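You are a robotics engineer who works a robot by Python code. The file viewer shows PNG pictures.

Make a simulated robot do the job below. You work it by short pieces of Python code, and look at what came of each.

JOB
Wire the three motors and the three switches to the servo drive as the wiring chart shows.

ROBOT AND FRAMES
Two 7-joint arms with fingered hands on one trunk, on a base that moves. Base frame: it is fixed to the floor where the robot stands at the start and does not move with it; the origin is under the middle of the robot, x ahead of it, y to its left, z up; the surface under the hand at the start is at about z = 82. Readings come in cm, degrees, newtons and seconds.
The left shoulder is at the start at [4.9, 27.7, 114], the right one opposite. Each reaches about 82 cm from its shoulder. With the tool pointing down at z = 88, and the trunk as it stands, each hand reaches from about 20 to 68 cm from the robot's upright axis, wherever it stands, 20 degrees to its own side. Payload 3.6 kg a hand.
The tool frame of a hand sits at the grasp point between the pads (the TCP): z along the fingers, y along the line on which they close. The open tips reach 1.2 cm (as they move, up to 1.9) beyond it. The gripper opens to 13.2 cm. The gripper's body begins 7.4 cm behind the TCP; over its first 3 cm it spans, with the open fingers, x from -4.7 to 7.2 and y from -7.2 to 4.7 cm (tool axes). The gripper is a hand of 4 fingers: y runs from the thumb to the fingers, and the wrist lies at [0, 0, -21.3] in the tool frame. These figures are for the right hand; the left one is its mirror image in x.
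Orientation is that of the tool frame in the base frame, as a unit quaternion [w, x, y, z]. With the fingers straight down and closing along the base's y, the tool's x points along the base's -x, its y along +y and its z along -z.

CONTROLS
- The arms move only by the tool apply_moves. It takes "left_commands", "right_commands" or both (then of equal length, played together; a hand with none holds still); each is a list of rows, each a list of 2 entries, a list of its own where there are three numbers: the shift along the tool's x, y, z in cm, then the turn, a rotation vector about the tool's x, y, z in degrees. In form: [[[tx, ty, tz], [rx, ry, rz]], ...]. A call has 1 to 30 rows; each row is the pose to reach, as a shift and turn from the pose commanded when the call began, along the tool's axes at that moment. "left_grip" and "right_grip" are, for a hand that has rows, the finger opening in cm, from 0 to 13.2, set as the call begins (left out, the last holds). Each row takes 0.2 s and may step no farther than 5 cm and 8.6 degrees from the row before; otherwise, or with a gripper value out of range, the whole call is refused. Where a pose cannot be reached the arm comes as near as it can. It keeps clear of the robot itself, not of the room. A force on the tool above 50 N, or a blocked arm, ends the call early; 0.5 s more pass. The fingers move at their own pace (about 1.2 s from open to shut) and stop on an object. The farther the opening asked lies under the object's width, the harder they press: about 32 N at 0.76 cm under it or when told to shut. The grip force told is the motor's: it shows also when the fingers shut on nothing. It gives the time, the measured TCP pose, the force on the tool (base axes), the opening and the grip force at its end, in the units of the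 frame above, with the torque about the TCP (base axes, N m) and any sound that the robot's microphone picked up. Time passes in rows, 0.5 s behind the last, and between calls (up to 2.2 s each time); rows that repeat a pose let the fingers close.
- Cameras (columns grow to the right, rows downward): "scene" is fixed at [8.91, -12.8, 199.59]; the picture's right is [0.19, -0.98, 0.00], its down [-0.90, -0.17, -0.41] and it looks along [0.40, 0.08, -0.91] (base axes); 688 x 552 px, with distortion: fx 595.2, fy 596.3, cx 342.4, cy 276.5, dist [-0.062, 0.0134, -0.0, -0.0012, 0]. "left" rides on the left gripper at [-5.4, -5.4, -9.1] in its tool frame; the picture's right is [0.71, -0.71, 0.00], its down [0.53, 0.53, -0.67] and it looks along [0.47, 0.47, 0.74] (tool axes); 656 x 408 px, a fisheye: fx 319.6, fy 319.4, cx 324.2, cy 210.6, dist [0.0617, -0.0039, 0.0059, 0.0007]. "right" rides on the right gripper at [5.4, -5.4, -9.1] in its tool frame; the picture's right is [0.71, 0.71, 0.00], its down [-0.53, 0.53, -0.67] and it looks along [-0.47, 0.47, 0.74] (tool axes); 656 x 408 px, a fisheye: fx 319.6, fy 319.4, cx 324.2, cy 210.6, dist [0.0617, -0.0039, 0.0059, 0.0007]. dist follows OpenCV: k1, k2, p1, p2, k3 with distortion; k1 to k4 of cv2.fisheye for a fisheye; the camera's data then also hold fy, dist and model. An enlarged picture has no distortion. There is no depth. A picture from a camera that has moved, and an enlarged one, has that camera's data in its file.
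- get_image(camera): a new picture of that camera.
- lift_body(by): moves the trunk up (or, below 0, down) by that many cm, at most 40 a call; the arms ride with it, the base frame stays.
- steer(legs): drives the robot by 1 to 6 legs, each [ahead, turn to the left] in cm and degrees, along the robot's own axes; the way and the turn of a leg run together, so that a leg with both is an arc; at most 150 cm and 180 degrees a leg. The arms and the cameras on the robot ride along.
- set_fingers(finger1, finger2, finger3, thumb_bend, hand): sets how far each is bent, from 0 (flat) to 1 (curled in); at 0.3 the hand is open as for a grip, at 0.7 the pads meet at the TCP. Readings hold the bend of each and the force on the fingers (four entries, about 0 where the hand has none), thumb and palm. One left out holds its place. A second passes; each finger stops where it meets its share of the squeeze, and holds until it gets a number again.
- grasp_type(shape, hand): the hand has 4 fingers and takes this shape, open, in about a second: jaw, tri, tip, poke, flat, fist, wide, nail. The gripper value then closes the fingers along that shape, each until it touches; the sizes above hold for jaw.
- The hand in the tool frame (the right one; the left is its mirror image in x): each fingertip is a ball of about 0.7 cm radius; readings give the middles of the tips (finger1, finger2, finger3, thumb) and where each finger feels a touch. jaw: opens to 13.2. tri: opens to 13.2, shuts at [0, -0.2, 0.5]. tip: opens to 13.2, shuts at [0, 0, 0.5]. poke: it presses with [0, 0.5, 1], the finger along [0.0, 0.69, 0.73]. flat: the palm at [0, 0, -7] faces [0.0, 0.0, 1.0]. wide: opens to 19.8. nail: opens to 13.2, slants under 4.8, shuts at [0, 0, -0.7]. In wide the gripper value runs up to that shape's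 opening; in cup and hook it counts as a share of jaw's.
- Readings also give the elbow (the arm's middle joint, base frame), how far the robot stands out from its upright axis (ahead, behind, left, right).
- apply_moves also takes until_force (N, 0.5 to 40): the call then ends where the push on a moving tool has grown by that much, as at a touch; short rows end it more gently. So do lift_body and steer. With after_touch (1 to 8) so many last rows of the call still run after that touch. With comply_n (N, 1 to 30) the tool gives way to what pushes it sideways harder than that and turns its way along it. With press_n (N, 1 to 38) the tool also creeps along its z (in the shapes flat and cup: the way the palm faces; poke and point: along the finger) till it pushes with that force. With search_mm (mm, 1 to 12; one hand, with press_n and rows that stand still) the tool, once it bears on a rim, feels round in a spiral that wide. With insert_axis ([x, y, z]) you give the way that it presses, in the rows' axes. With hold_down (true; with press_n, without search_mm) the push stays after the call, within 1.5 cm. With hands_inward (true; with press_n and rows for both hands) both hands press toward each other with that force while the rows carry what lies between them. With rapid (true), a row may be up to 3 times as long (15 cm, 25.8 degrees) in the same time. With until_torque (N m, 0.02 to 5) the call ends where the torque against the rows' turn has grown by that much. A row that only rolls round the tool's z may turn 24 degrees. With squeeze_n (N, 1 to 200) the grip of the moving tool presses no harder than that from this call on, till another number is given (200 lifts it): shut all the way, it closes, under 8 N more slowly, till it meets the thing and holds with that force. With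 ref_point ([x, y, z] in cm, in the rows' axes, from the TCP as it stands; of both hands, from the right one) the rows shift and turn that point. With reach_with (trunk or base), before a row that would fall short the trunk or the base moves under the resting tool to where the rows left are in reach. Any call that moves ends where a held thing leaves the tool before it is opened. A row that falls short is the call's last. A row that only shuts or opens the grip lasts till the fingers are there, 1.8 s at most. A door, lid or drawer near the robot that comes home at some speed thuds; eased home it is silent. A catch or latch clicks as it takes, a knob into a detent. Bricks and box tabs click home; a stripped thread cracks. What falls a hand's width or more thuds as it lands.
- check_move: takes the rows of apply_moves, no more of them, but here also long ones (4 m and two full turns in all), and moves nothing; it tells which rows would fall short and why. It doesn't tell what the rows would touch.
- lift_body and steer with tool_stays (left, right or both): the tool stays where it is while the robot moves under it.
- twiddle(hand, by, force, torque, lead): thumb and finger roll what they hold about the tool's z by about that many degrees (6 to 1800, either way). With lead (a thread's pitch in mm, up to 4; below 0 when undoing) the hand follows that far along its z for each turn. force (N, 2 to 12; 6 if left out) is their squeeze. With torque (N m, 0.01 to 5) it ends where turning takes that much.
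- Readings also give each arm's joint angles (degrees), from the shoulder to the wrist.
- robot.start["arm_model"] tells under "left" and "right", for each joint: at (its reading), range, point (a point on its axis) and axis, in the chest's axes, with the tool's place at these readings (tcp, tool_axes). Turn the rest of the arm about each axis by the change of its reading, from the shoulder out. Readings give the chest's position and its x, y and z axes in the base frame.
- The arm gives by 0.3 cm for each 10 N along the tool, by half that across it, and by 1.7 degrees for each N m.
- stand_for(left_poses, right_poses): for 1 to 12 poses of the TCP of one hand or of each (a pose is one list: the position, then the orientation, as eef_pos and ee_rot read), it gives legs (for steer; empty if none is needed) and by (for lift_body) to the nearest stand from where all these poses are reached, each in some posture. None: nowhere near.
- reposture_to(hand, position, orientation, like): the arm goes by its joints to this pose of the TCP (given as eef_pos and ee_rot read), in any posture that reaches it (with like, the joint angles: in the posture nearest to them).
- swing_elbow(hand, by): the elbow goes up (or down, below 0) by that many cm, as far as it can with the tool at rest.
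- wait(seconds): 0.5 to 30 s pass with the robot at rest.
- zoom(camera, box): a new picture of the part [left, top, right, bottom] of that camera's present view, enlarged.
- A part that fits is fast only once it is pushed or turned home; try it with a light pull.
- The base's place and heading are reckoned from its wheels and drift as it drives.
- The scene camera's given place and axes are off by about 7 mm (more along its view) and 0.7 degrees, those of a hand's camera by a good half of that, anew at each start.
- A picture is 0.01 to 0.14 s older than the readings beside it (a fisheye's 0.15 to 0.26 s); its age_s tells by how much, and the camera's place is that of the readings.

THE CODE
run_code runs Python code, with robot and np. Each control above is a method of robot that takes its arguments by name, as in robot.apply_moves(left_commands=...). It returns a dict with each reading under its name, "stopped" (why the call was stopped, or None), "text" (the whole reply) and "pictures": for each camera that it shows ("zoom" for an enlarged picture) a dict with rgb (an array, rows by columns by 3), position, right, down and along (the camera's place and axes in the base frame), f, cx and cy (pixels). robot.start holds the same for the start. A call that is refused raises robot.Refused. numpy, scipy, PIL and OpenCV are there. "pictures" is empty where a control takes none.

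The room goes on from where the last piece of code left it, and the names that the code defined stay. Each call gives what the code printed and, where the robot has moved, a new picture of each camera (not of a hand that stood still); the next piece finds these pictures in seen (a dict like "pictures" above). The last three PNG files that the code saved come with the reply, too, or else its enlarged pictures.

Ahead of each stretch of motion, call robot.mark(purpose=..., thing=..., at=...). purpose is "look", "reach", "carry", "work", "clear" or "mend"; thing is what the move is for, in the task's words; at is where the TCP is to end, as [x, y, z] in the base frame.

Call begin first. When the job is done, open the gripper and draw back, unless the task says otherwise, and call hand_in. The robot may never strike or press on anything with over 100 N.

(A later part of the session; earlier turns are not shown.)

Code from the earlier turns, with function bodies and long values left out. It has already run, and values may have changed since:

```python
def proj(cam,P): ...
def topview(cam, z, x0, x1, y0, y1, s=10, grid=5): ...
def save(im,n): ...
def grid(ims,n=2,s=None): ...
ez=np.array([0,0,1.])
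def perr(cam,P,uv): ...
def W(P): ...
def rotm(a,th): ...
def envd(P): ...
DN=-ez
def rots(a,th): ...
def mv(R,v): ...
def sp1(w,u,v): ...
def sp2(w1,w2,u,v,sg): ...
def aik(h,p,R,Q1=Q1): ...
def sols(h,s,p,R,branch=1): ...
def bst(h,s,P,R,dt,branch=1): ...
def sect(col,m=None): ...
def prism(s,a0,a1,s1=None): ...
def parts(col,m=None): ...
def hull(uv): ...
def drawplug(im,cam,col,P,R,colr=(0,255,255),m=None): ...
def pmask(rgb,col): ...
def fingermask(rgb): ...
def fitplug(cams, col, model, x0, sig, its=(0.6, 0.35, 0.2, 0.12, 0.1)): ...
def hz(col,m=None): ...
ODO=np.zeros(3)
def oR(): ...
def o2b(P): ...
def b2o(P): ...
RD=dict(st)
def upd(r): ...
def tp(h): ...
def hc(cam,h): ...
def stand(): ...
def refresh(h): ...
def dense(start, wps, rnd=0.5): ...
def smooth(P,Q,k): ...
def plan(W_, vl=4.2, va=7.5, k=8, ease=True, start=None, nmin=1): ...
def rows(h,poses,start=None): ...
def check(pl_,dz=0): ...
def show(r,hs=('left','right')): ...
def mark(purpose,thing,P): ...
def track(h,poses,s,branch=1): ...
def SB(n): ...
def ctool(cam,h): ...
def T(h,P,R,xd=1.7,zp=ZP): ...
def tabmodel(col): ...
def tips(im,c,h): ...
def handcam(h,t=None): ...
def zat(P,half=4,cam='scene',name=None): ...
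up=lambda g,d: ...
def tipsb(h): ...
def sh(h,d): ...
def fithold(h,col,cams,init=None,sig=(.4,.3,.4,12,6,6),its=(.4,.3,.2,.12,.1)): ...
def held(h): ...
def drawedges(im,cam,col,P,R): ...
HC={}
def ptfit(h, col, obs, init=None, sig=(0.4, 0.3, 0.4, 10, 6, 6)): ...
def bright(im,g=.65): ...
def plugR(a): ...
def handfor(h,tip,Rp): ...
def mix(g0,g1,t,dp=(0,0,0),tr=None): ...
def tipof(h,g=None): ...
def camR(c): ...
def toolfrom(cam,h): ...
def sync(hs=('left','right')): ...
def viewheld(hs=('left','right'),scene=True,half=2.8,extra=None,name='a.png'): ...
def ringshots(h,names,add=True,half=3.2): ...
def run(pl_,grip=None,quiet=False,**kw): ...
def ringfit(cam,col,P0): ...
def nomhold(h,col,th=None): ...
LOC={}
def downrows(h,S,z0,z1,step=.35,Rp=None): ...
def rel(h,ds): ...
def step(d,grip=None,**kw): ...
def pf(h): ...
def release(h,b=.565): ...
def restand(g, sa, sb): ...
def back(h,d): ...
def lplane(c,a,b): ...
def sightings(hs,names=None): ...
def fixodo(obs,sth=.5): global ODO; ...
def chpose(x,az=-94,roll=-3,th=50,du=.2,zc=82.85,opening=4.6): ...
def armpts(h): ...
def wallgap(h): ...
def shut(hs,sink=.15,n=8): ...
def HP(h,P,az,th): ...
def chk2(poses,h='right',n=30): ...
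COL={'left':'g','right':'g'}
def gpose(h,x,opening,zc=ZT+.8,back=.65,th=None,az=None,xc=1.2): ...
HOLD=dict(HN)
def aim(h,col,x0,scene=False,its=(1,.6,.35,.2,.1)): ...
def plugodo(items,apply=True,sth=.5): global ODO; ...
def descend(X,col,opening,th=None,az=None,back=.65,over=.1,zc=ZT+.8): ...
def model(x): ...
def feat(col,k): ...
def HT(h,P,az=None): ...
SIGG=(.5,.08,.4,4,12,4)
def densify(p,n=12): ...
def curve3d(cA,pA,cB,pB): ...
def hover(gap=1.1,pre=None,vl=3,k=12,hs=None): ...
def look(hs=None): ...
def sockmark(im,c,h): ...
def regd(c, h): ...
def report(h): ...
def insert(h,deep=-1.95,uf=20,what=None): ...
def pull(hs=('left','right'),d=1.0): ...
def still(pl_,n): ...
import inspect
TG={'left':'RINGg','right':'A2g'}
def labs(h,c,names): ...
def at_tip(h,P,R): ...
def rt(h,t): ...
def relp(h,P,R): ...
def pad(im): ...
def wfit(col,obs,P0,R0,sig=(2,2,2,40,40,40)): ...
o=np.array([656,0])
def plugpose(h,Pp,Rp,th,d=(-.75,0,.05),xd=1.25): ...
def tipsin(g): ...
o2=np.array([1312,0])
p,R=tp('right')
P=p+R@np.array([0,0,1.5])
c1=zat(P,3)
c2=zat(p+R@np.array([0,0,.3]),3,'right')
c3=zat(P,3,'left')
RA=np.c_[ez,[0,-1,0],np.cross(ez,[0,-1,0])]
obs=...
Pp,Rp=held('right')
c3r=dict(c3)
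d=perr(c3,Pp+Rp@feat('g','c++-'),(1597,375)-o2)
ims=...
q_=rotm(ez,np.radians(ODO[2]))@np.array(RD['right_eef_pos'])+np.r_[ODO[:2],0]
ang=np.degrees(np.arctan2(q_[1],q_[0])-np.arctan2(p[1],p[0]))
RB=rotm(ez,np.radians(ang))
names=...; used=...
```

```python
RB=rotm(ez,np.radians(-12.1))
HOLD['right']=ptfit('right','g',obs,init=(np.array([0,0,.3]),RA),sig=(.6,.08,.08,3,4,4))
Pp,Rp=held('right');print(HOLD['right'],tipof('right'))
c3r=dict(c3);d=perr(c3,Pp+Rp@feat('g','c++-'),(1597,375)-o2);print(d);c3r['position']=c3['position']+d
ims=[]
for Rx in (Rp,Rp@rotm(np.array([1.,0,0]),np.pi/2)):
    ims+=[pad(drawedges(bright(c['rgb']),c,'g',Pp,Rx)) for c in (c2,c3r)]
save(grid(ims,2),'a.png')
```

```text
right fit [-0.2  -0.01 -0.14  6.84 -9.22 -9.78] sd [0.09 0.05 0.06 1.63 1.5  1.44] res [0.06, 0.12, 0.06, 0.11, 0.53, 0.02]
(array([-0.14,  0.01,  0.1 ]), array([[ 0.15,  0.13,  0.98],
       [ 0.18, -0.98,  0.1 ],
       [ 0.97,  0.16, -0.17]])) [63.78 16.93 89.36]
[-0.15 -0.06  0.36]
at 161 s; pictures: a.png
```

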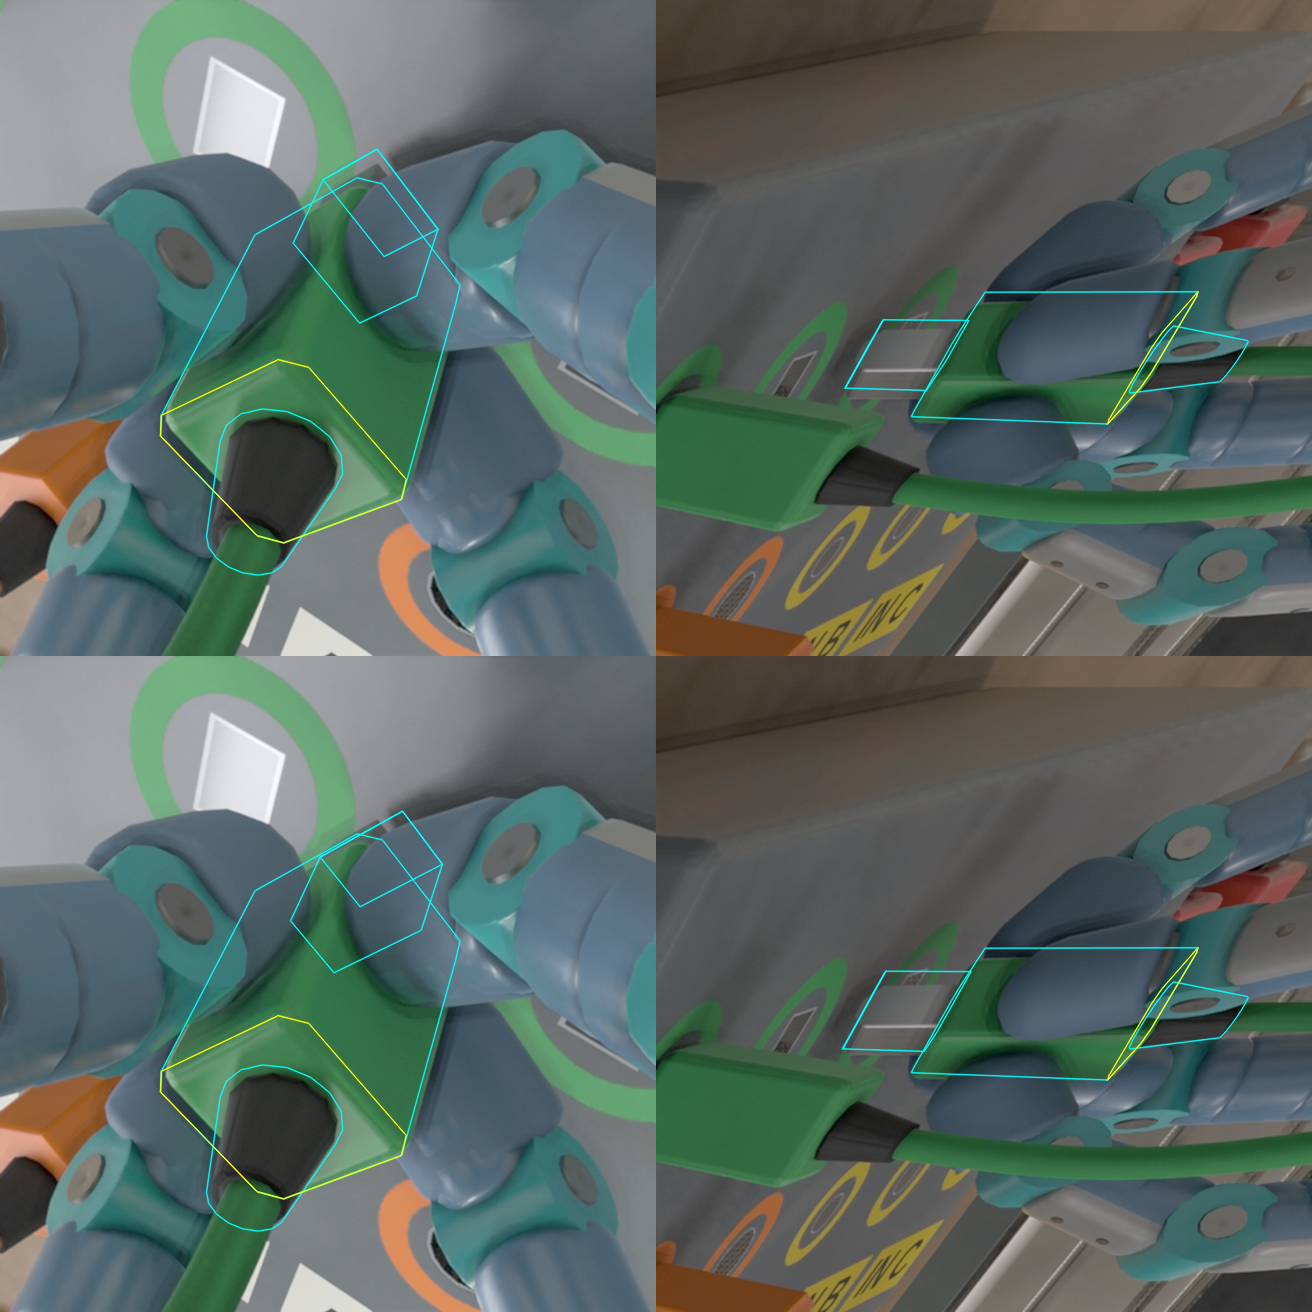

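```python
obs=[(c2,'c-++',(948,365)-o,.06),(c2,'c-+-',(826,412)-o,.05),(c2,'c--+',(1057,490)-o,.05),(c2,'c+++',(1015,188)-o,.05),(c2,'rel',(900,545)-o,.06),(c2,'q++',(381,164),.04),(c2,'q+-',(324,192),.06)]
HOLD['right']=ptfit('right','g',obs,init=(np.array([0,0,.3]),RA),sig=(.6,.08,.08,3,6,6))
print(HOLD['right'],tipof('right'))
gH=HT('right',LOC['right']+[0,0,.9]);print(gH)
p2=plan({'right':[mix(tp('right'),gH,.3,dp=(0,0,.6)),gH]},vl=1.2,va=6,k=5);c=check(p2);print(c,len(p2['right']))
if c.startswith('every'):
    mark('mend','green plug for AXIS 2',gH[0]);r=run(p2);look()
```

```text
right fit [ -0.28  -0.01  -0.11   4.97  -8.56 -11.65] sd [0.09 0.05 0.05 1.58 0.77 0.7 ] res [0.08, 0.14, 0.06, 0.1, 0.01, 0.04, 0.03]
(array([-0.11,  0.01,  0.02]), array([[ 0.14,  0.1 ,  0.99],
       [ 0.21, -0.98,  0.07],
       [ 0.97,  0.19, -0.16]])) [63.74 16.82 89.41]
(array([63.4 , 18.94, 92.56]), array([[ 0.1 , -0.98,  0.19],
       [-0.99, -0.07,  0.16],
       [-0.14, -0.21, -0.97]]))
every row is in reach 12
left_touch [None, None, [1.58, -0.18, 0.56], [0.17, -1.37, 0.43]]
right_touch [[0.83, 0.04, 0.38], [0.0, 0.85, 0.51], [-0.89, -0.01, 0.37], [-0.08, -0.96, 0.39]]
right t 163.7 tcp [63.5  18.72 92.65] F [-0.08 -0.12 -1.9 ] w 1.67 ff [15.2, 18.8, 14.2, 0.0, 20.9, 0.0] q [91, 13, -98, 60, -85, 55, 60] err [ 0.1  -0.21  0.09] [-0.36 -0.09  0.18]
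left RINGg ring (array([63.49, 55.21, 89.04]), np.float64(1.551124514653716), 46) model [63.38 54.94 89.04] tip-ring [ 0.18 -0.44  1.11] axis [-0.    0.01 -1.  ] [-1.  0.  0.]
right A2g ring (array([63.5 , 19.07, 88.96]), np.float64(1.5987416479263878), 39) model [63.51 18.86 88.96] tip-ring [-0.02 -0.25  0.99] axis [ 0.   -0.01 -1.  ] [1. 0. 0.]
at 164 s; pictures: scene, right, a.png
```

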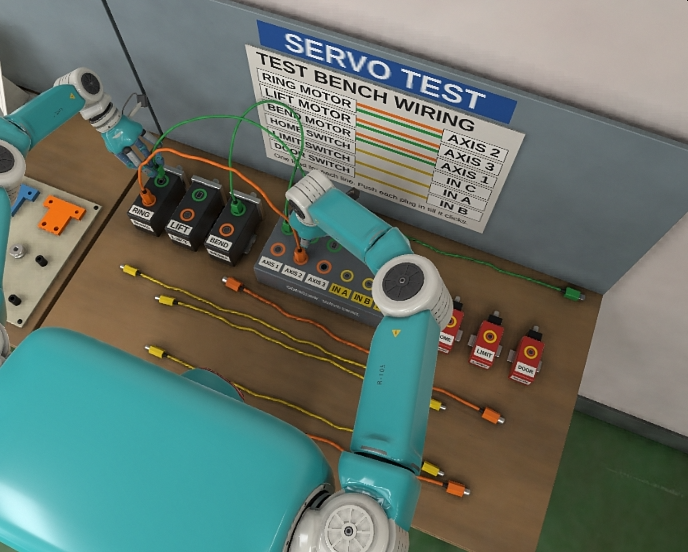

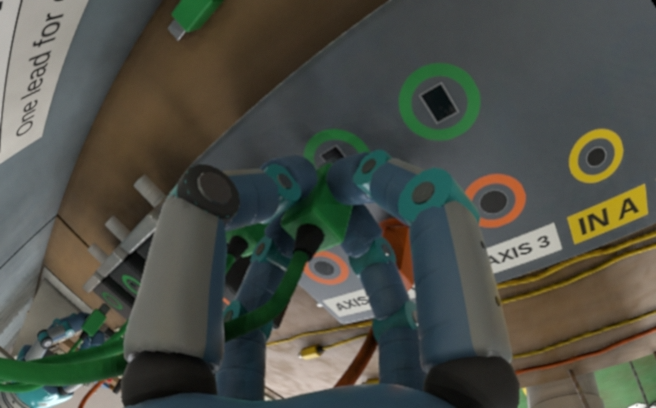

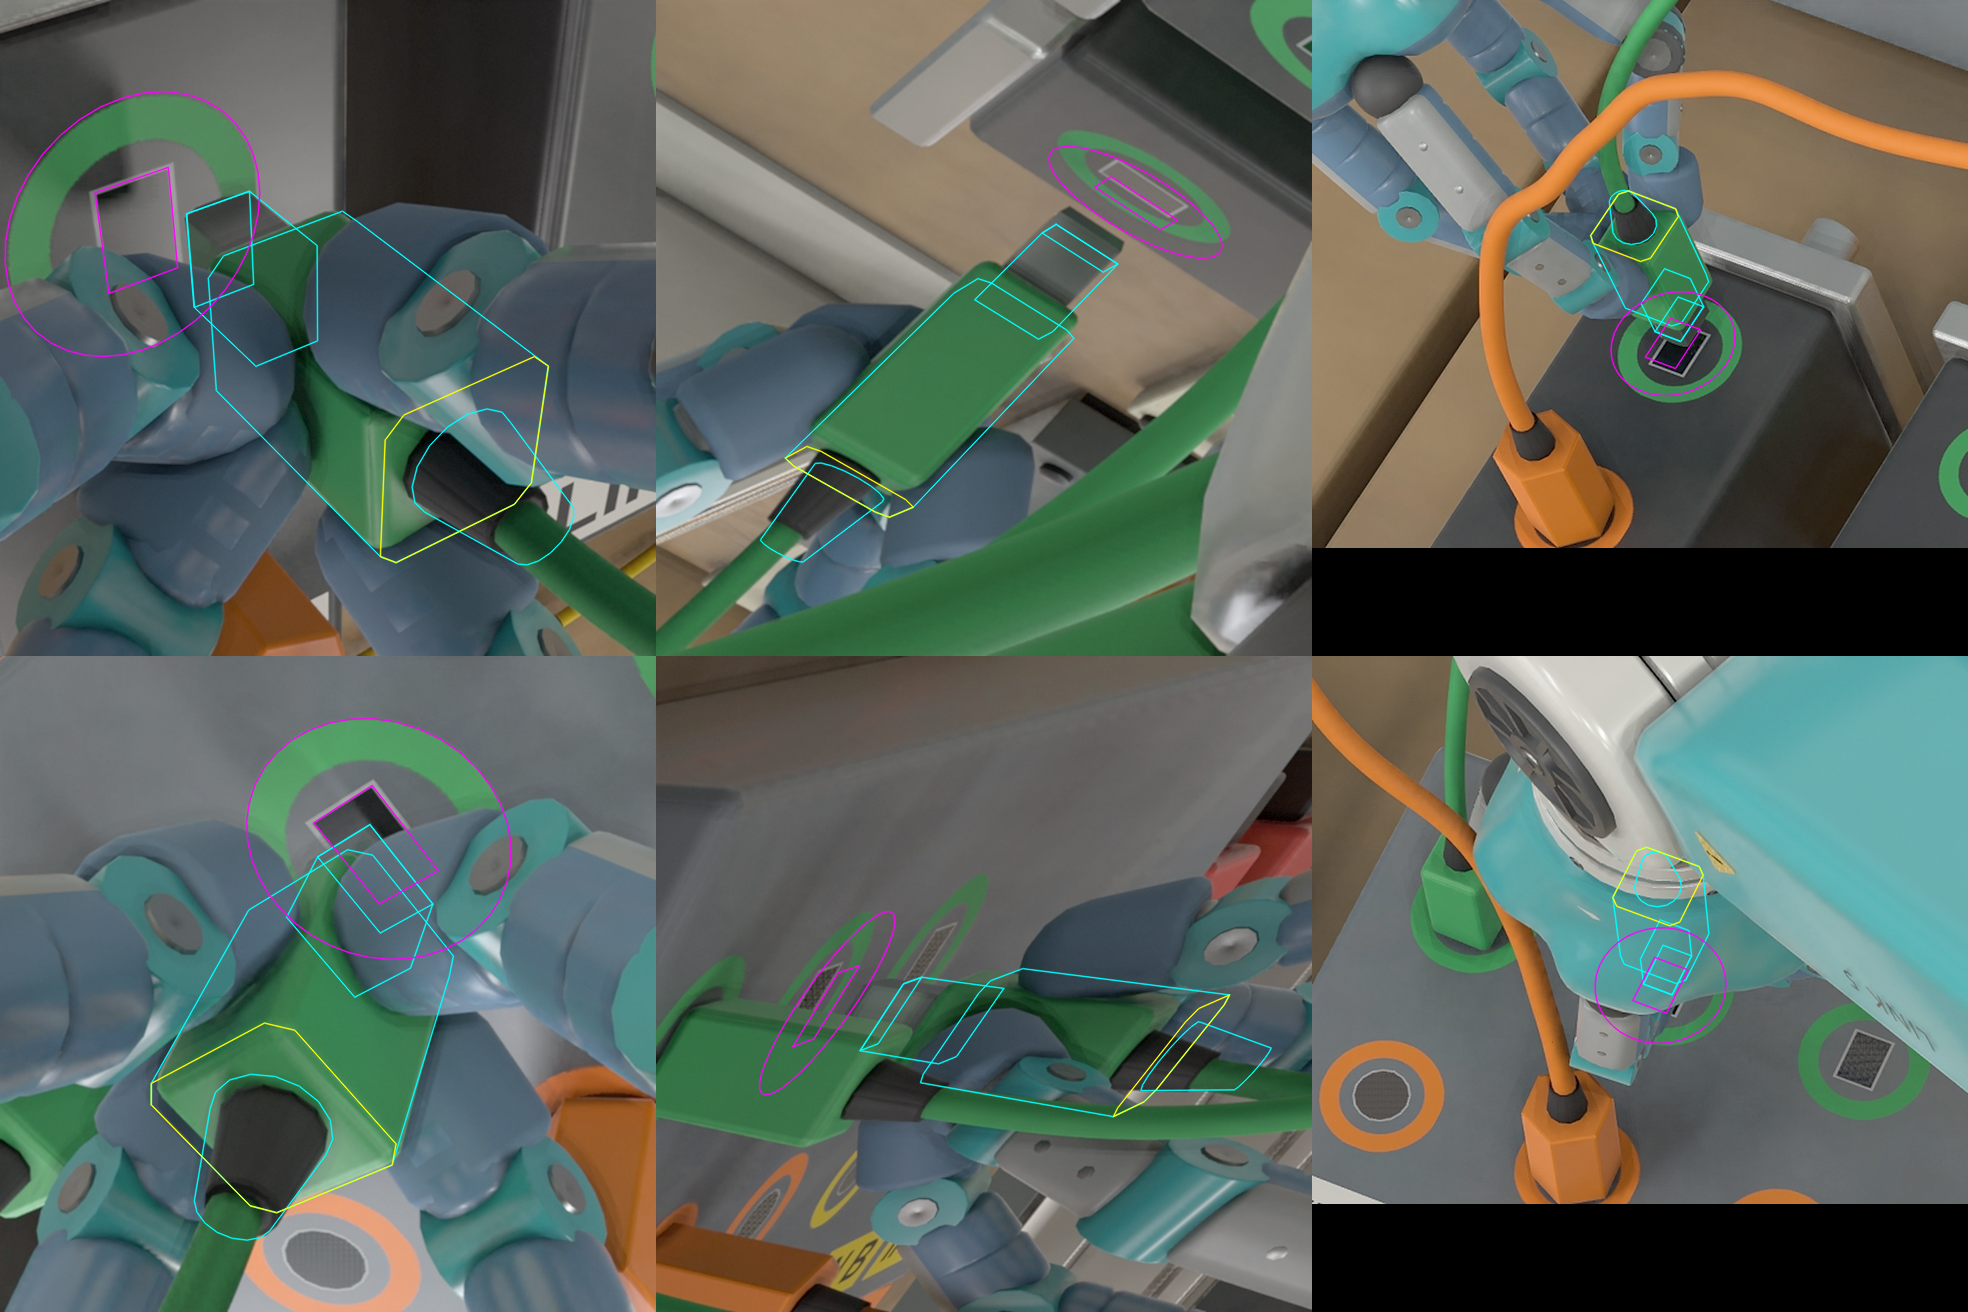

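```python
ims=[]
for h in ('left','right'):
    for c in (HC[h][1],HC[h][2]): ims.append(pad(bright(c['rgb'])))
save(grid(ims,2),'a.png')
print(RD['right_fingertips'])
```

```text
[[1.25, 0.01, 0.34], [-0.03, 1.23, 0.41], [-1.25, -0.03, 0.43], [0.04, -1.35, 0.41]]
at 164 s; pictures: a.png
```

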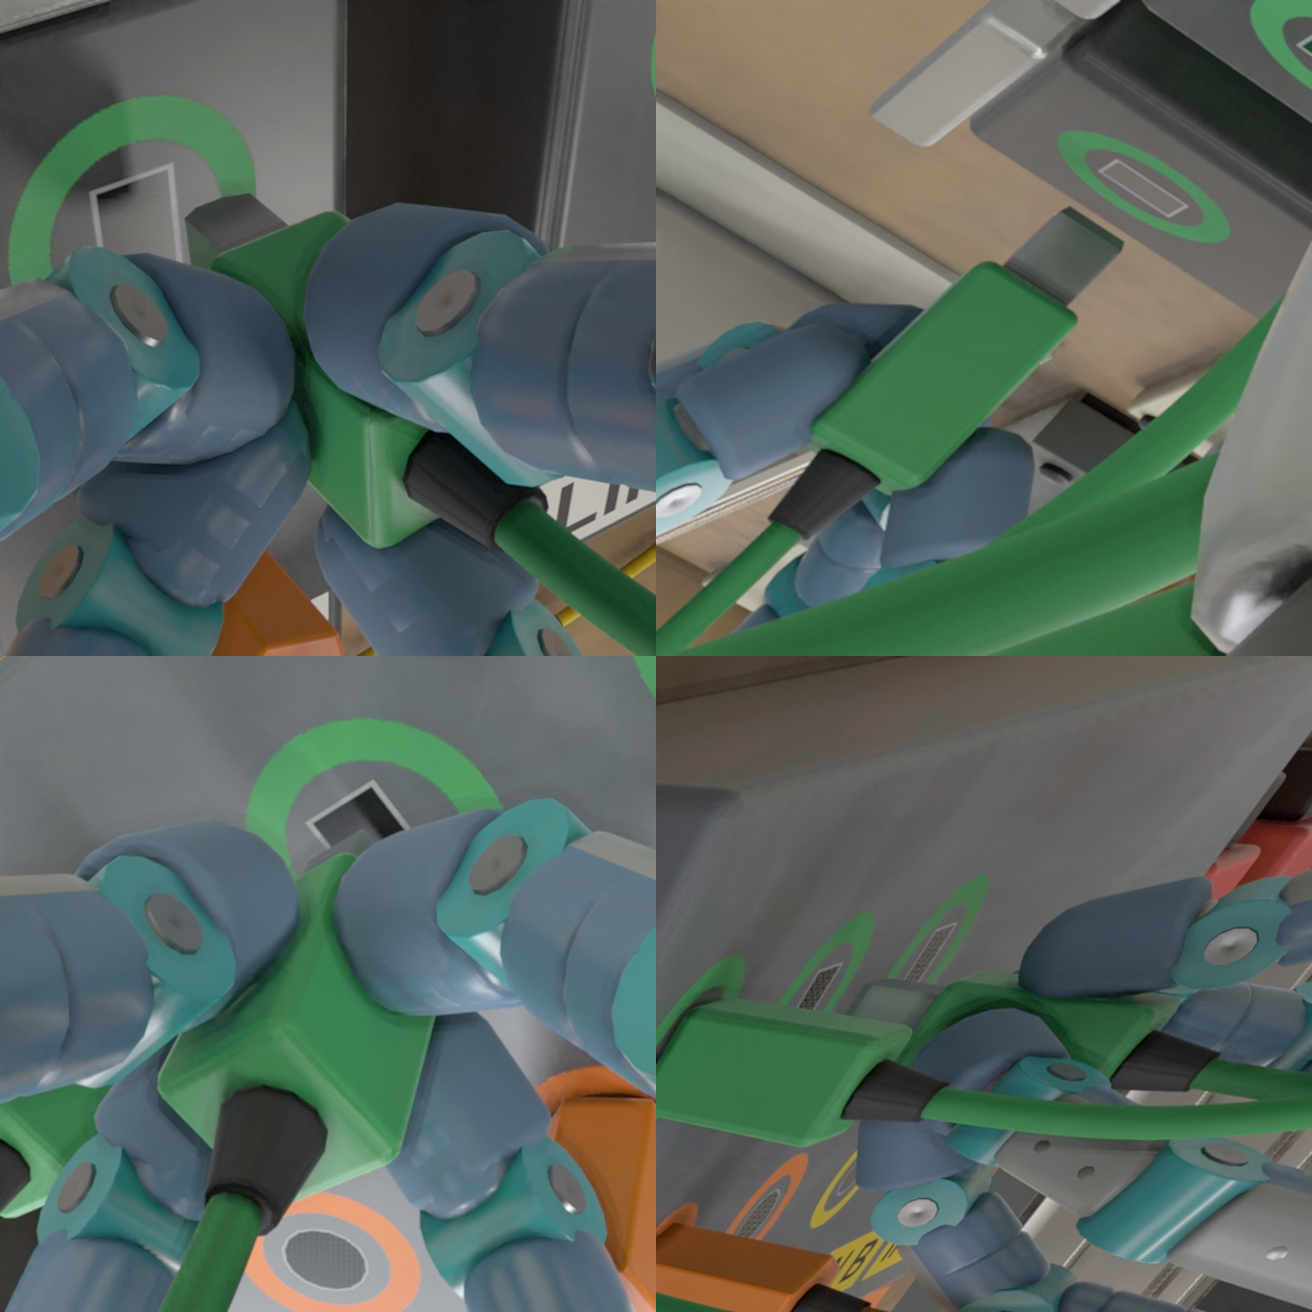

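```python
def regp(c,h,uv):
    c=dict(c);d=perr(c,LOC[h],uv);c['position']=c['position']+d;print('shift',d);return c
def near(h,c,uv,names,sd):
    Pp,Rp=held(h);k=min(names,key=lambda n:np.linalg.norm(proj(c,Pp+Rp@feat(COL[h],n))[0]-uv));return (c,k,np.array(uv,float),sd)
oy=np.array([0,656]);oxy=np.array([656,656])
cl=HC['left'][1];cx=regp(HC['left'][2],'left',(1143,188)-o)
N_=['c++-','c-+-','c+--','c---']
obs=[(cl,'c+-+',(216,265),.04),(cl,'c-++',(377,545),.04),(cl,'c+--',(335,213),.05),(cl,'q-+',(188,217),.04),(cl,'q--',(250,195),.05),(cl,'c--+',(378,415),.05),(cl,'rel',(520,520),.07)]
obs+=[near('left',cx,np.array(u)-o,N_,.08) for u in ((988,264),(815,430),(1074,318),(918,485))]+[near('left',cx,np.array(u)-o,['q+-','q--'],.08) for u in ((1060,213),(1122,246))]
print([x[1] for x in obs])
HOLD['left']=ptfit('left','g',obs,init=HOLD['left'],sig=SIGG);report('left')
cr=HC['right'][1];cy=regp(HC['right'][2],'right',(819,988)-oxy)
obs=[(cr,'c-++',(281,1035)-oy,.06),(cr,'c-+-',(161,1080)-oy,.05),(cr,'c--+',(392,1158)-oy,.05),(cr,'c+++',(347,857)-oy,.05),(cr,'rel',(238,1207)-oy,.06),(cr,'q++',(366,830)-oy,.05),(cr,'q+-',(308,862)-oy,.06),
 (cy,'rel',(1203,1073)-oxy,.12),(cy,'c-+-',(1150,1013)-oxy,.12),(cy,'c++-',(955,987)-oxy,.12),(cy,'q+-',(868,985)-oxy,.12)]
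HOLD['right']=ptfit('right','g',obs,init=HOLD['right'],sig=(.4,.1,.1,5,6,6));report('right');print(HOLD['right'])
ims=[]
for h,cs in (('left',(cl,cx)),('right',(cr,cy))):
    for c in cs:
        im=drawedges(bright(c['rgb']),c,'g',*held(h));sockmark(im,c,h);ims.append(pad(im))
save(grid(ims,2),'a.png')
```

```text
shift [-0.09  0.06  0.23]
['c+-+', 'c-++', 'c+--', 'q-+', 'q--', 'c--+', 'rel', 'c+--', 'c---', 'c++-', 'c-+-', 'q--', 'q+-']
left fit [ 0.05 -0.05  0.05 -0.45  0.84  1.16] sd [0.03 0.02 0.03 1.4  0.63 0.63] res [0.06, 0.06, 0.12, 0.01, 0.01, 0.01, 0.1, 0.04, 0.13, 0.02, 0.1, 0.04, 0.08]
left tip-ring [ 0.18 -0.43  1.07] axis [-0.02 -0.01 -1.  ] [-1.   -0.    0.02]
shift [-0.28 -0.03  0.27]
right fit [ 0.24 -0.12 -0.19  0.08 -0.3   1.21] sd [0.05 0.03 0.04 1.64 0.77 0.64] res [0.06, 0.13, 0.07, 0.08, 0.04, 0.04, 0.06, 0.22, 0.17, 0.24, 0.27]
right tip-ring [-0.09 -0.07  0.75] axis [ 0.02 -0.01 -1.  ] [1.   0.   0.02]
(array([-0.29,  0.17,  0.26]), array([[ 0.15,  0.1 ,  0.98],
       [ 0.19, -0.98,  0.07],
       [ 0.97,  0.17, -0.16]]))
at 164 s; pictures: a.png
```

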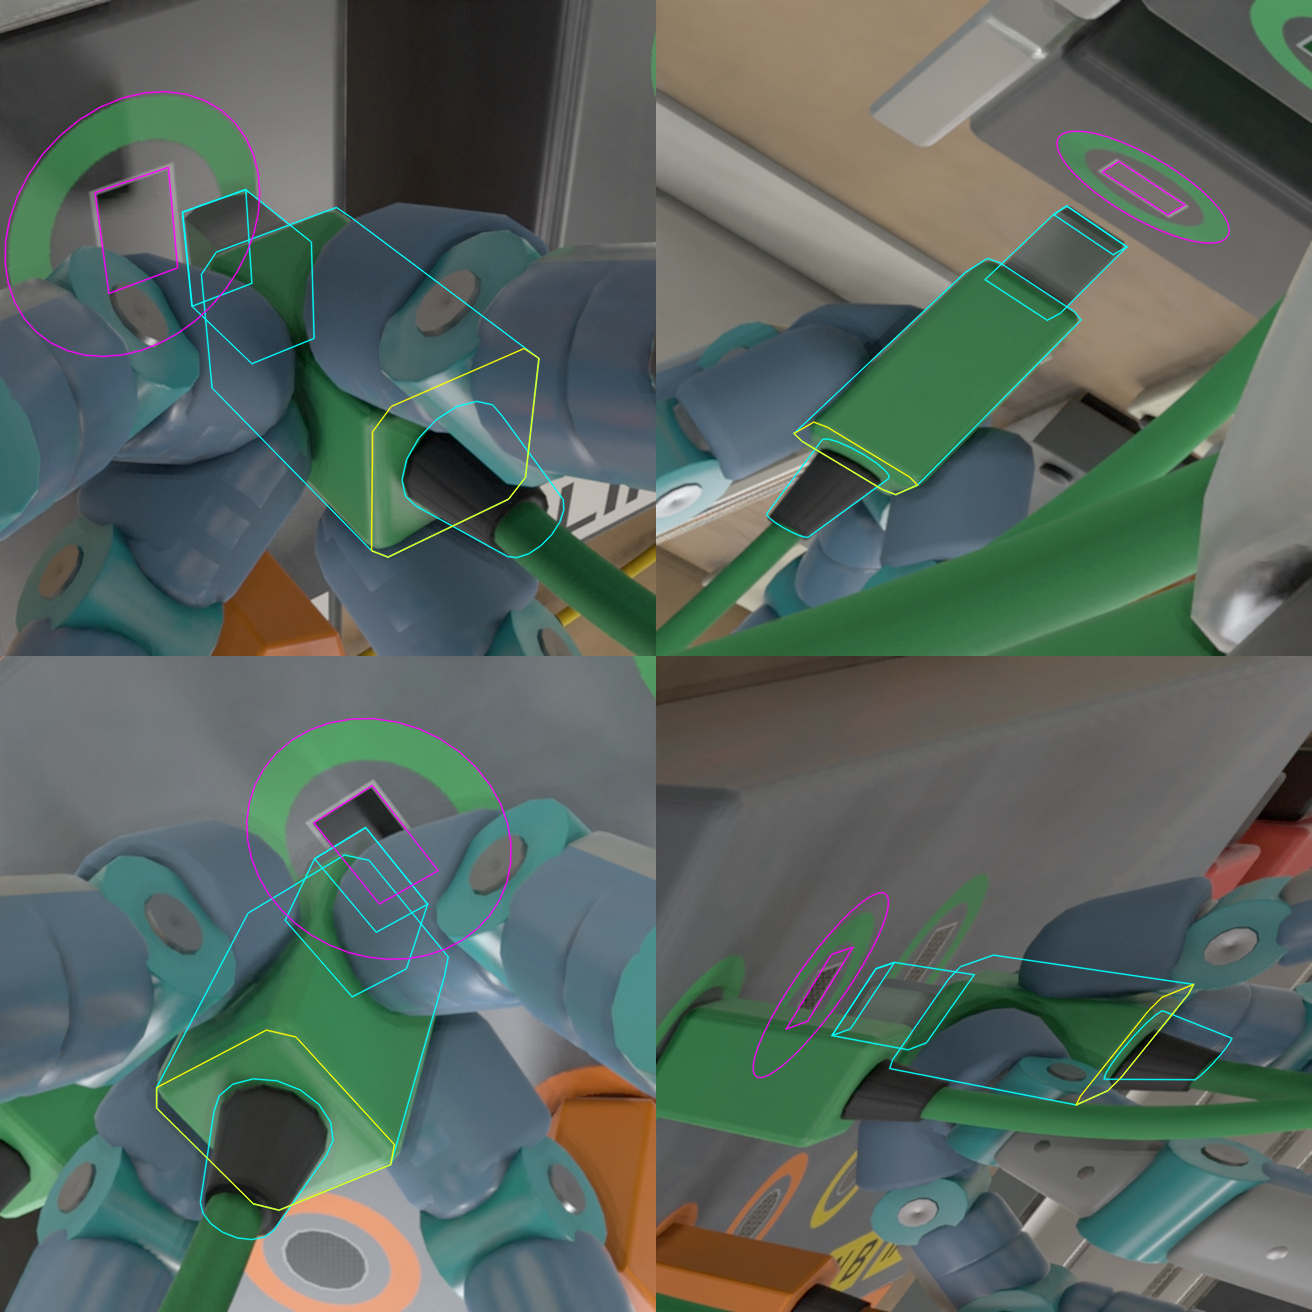

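```python
cy=regp(HC['right'][2],'right',(803,1006)-oxy)
obs=obs[:7]+[(cy,k,u,s) for _,k,u,s in obs[7:]]
HOLD['right']=ptfit('right','g',obs,init=(np.array([-0.11,0.01,0.02]),HOLD['right'][1]),sig=(.4,.12,.12,5,6,6));report('right');print(HOLD['right'])
ims=[]
for c in (cr,cy):
    im=drawedges(bright(c['rgb']),c,'g',*held('right'));sockmark(im,c,'right');ims.append(pad(im))
save(grid(ims,2),'a.png')
if np.linalg.norm((tipof('right')-LOC['right'])[:2])<.35:
    hd=insert('right',what='green plug into AXIS 2')
    print(RD['right_touch'])
```

```text
shift [ 0.03 -0.1   0.32]
right fit [ 0.13 -0.06 -0.14  2.28  0.73 -0.22] sd [0.05 0.03 0.04 1.65 0.76 0.65] res [0.08, 0.11, 0.05, 0.1, 0.03, 0.05, 0.03, 0.02, 0.05, 0.05, 0.09]
right tip-ring [-0.02 -0.1   0.86] axis [ 0.02  0.   -1.  ] [ 1.   -0.04  0.02]
(array([-0.23,  0.08,  0.16]), array([[ 0.13,  0.14,  0.98],
       [ 0.19, -0.98,  0.11],
       [ 0.97,  0.17, -0.16]]))
left_touch [None, None, [1.58, -0.18, 0.62], [0.21, -1.42, 0.39]]
right_touch [[0.82, -0.08, 0.34], [0.08, 0.87, 0.59], [-0.75, -0.04, 0.24], [0.06, -0.94, 0.28]]
heard snap
right t 165.8 tcp [63.47 18.73 90.53] F [-1.24 -2.31 13.5 ] w 1.72 ff [24.9, 32.1, 22.6, 0.1, 30.6, 0.1] q [88, 11, -97, 55, -84, 55, 54] err [-0.11 -0.1   0.69] [ 0.37  0.14 -0.27]
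right depth [-0.11 -0.08 -1.26] HEARD snap
[[0.82, -0.08, 0.34], [0.08, 0.87, 0.59], [-0.75, -0.04, 0.24], [0.06, -0.94, 0.28]]
at 166 s; pictures: scene, right, a.png
```

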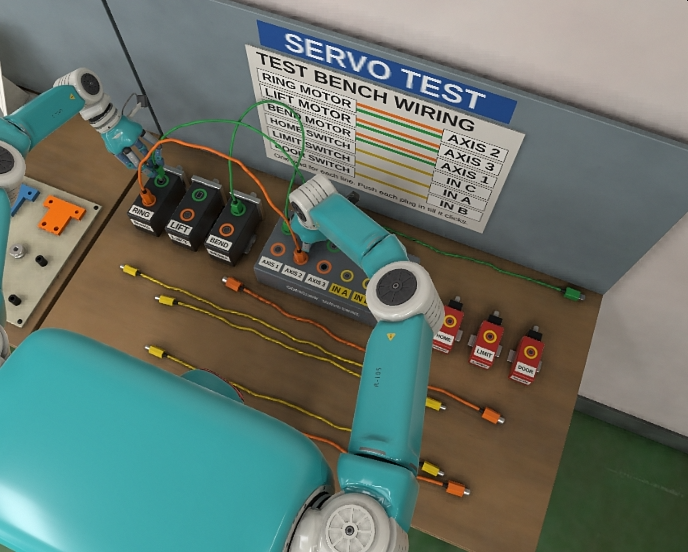

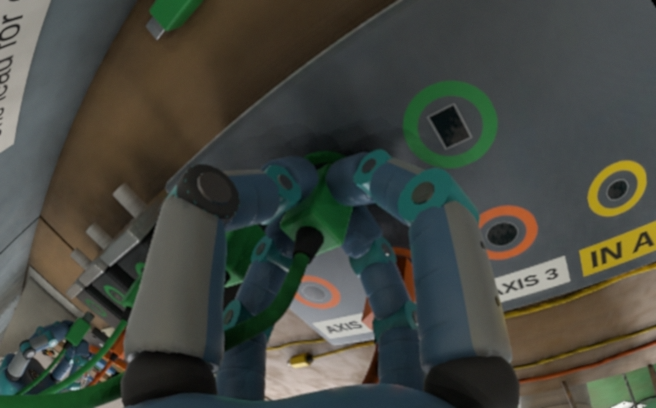

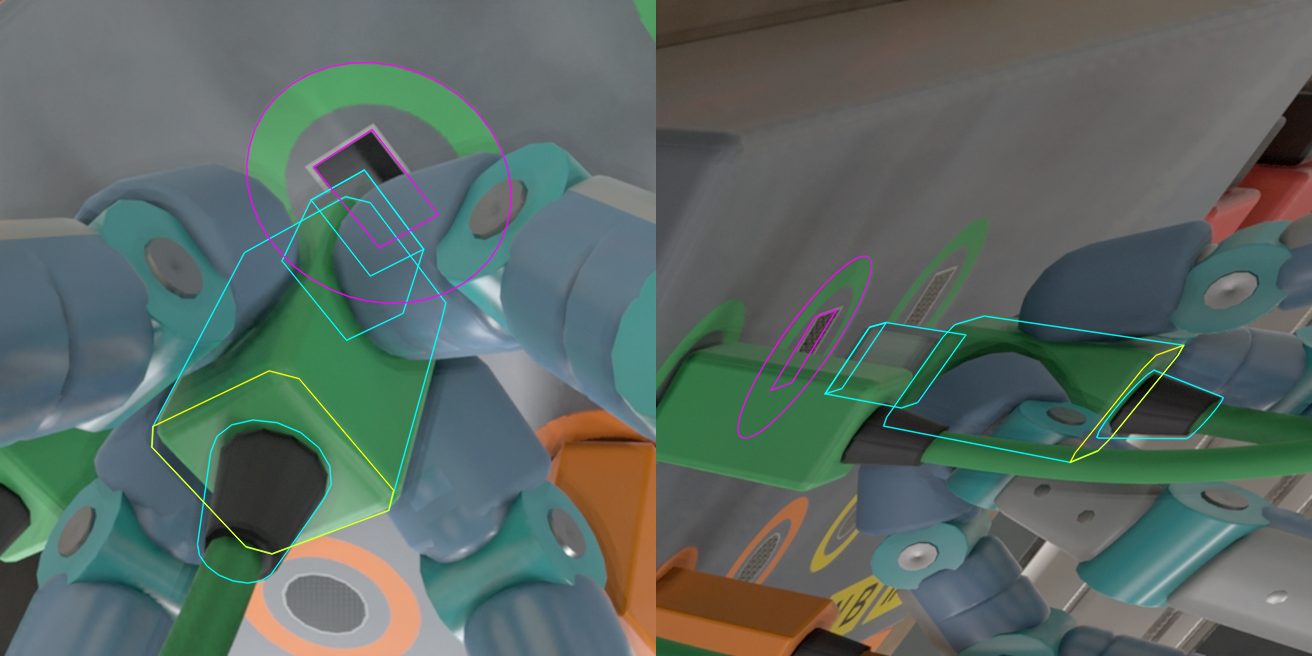

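```python
hd=insert('left',what='green plug into RING motor')
if hd: pull()
for h in TG: print(h,RD[h+'_finger forces'],RD[h+'_bend'])
```

```text
left_touch [None, None, [1.77, -0.25, 0.64], [0.19, -1.41, 0.43]]
right_touch [[0.81, -0.1, 0.38], [0.09, 1.04, 0.66], [-0.75, 0.01, 0.28], [0.01, -0.87, 0.36]]
heard snap
left t 168.2 tcp [63.68 56.68 90.89] F [-3.31 -0.3  10.9 ] w 1.76 ff [0.1, 0.1, 37.4, 0.1, 33.6, 0.0] q [71, 51, -101, 34, -29, 76, -69] err [-0.06  0.01  0.47] [-0.77  0.07  0.17]
left depth [-0.06 -0.03 -1.46] HEARD snap
left t 169.2 tcp [63.77 56.7  91.03] F [-2.45 -0.01 -6.3 ] w 1.76 ff [0.0, 0.0, 37.9, 0.0, 35.2, 0.1]
right t 169.2 tcp [63.54 18.85 90.52] F [ 0.31 -0.96 -5.4 ] w 1.73 ff [20.4, 26.7, 19.1, 0.0, 27.7, 0.0]
depths [np.float64(-1.34), np.float64(-1.28)]
left [0.0, 0.0, 37.9, 0.0, 35.2, 0.1] [0.71, 0.72, 0.64, 0.63]
right [20.4, 26.7, 19.1, 0.0, 27.7, 0.0] [0.68, 0.67, 0.68, 0.65]
at 169 s; pictures: scene, left
```

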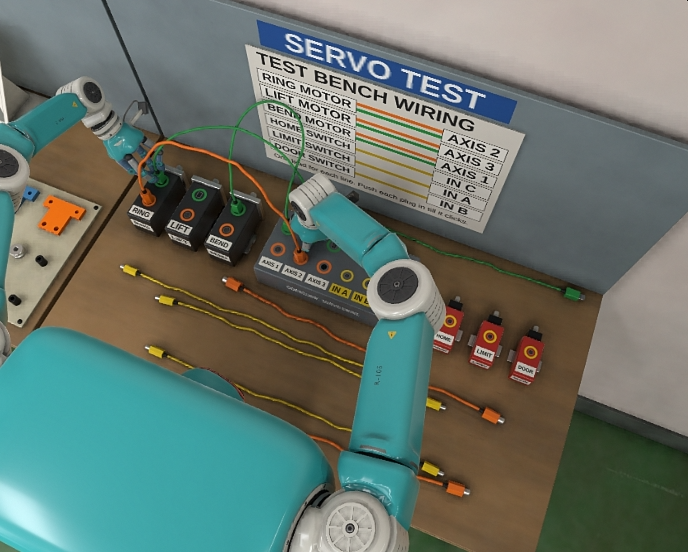

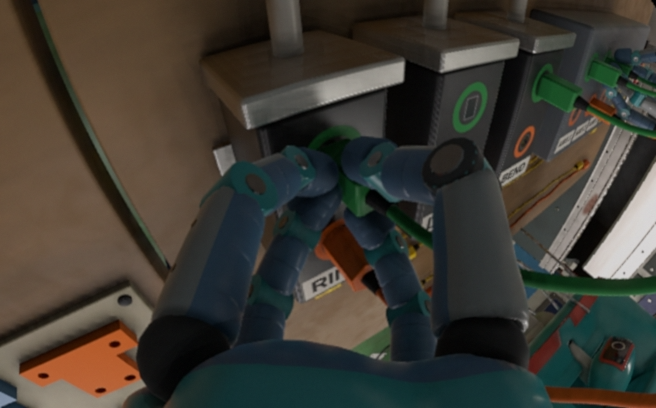

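```python
c=zat((68,-26,83),14);c_far=c
im=topview(c,82.3,52,80,-42,-8,s=28,grid=2);save(bright(im),'a.png')
save(bright(c['rgb']),'b.png')
am=robot.start['arm_model']['right'];print([j['range'] for j in (am['joints'] if 'joints' in am else am)] if not isinstance(am,dict) or 'joints' in am else am)
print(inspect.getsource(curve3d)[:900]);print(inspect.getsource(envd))
```

```text
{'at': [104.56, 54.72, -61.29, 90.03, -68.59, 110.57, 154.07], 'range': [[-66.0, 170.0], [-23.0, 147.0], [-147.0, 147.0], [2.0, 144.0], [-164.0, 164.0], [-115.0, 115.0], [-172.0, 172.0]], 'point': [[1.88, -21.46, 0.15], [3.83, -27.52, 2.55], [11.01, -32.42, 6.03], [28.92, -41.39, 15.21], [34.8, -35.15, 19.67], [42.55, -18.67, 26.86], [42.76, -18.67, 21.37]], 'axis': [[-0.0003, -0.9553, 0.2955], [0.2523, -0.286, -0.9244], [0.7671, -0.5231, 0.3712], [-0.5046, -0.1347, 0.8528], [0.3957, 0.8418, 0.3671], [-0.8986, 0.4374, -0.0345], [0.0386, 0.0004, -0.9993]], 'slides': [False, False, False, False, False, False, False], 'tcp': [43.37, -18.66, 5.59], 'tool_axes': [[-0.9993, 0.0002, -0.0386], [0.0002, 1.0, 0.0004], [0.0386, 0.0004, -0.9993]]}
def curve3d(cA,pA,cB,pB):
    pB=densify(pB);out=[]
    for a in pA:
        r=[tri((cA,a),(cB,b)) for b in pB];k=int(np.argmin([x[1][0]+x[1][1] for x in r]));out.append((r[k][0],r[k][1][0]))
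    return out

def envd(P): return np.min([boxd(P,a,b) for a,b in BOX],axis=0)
at 169 s; pictures: a.png, b.png
```

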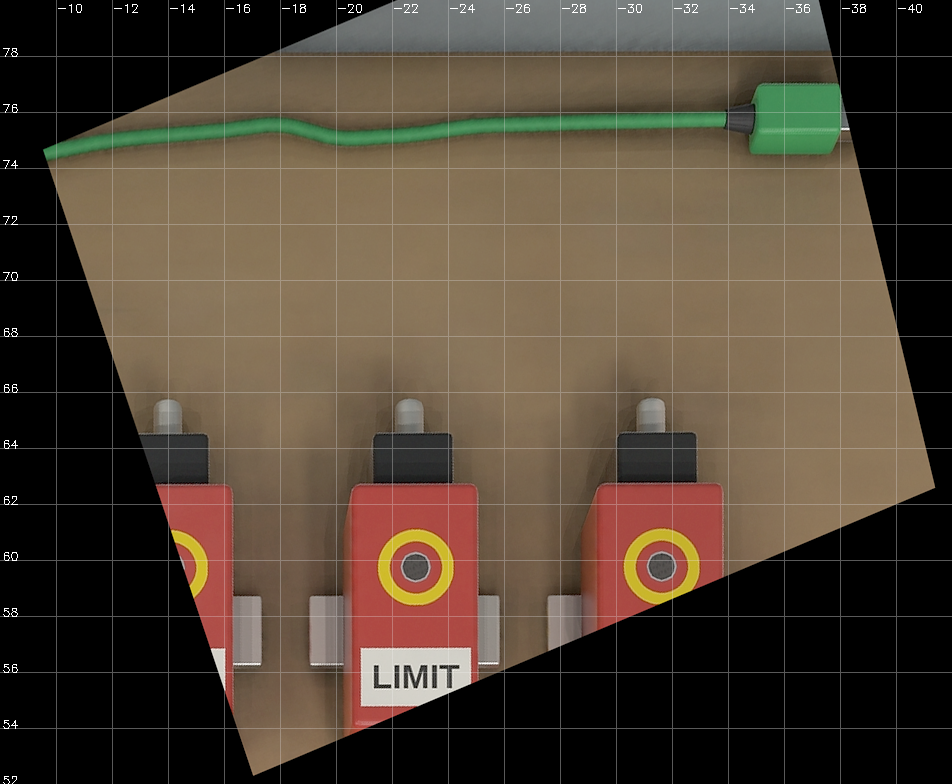

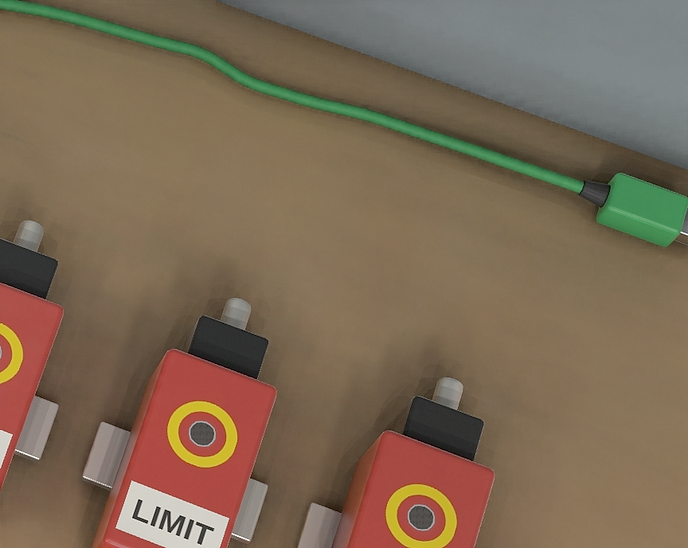

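```python
eu,ev=np.array([1.,0,0]),np.array([0,1.,0])
def RC(far,al=0,be=0,yaw=0):
    # vertical hand; far='thumb' or 'f2'; al: wrist toward robot; be: wrist toward +v; yaw about z
    y=-eu if far=='thumb' else eu;R_=np.c_[np.cross(y,DN),y,DN]
    return rotm(ez,np.radians(yaw))@rotm(ev,np.radians(-al))@rotm(eu,np.radians(-be))@R_
print(RC('thumb',40)[:,2],RC('thumb',0,40)[:,2])
s0=stand();print(s0,RD['right_joint angles'])
def best(h,s,P_,R_):
    o_,m=sols(h,s,np.array(P_,float),R_,1)
    if not len(m): return None
    k=np.argmax(m);return int(m[k]),np.round(o_[k,:7]).astype(int).tolist()
for far in ('thumb','f2'):
  for lift in (3,0,-3,-6,-10):
    s=(s0[0],s0[1],0,lift)
    print(far,lift,[best('right',s,(69.4,-26.7,z),RC(far)) for z in (83.2,89)])
```

```text
[ 0.64  0.   -0.77] [ 0.   -0.64 -0.77]
(np.float64(8.846583861699122), np.float64(15.970418397440383), np.float64(-0.04058456221793172), 11.129999999999995) [88.1, 11.3, -97.3, 55.7, -83.9, 55.1, 54.6]
thumb 3 [(34, [76, 46, -92, 36, -73, 72, 3]), (41, [86, 51, -102, 43, -64, 73, 5])]
thumb 0 [(38, [80, 49, -93, 41, -72, 73, 5]), (40, [90, 52, -107, 45, -61, 74, 5])]
thumb -3 [(41, [86, 51, -102, 44, -65, 73, 6]), (38, [93, 53, -107, 46, -61, 77, 6])]
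thumb -6 [(40, [90, 52, -106, 45, -61, 74, 5]), (35, [98, 54, -112, 46, -57, 78, 4])]
thumb -10 [(37, [94, 54, -108, 46, -60, 78, 5]), (32, [102, 54, -114, 44, -54, 82, 3])]
f2 3 [(26, [82, 12, 113, 36, 91, 78, 146]), (29, [88, 11, 111, 43, 91, 83, 142])]
f2 0 [(28, [86, 11, 111, 41, 92, 81, 143]), (30, [93, 11, 115, 45, 85, 83, 141])]
f2 -3 [(29, [88, 11, 111, 44, 91, 83, 142]), (29, [96, 12, 115, 46, 83, 86, 141])]
f2 -6 [(30, [93, 11, 115, 45, 85, 84, 141]), (27, [99, 13, 116, 46, 81, 88, 141])]
f2 -10 [(28, [98, 13, 116, 46, 81, 86, 141]), (25, [104, 16, 119, 44, 75, 90, 143])]
at 169 s; pictures: none, as the robot has not moved
```

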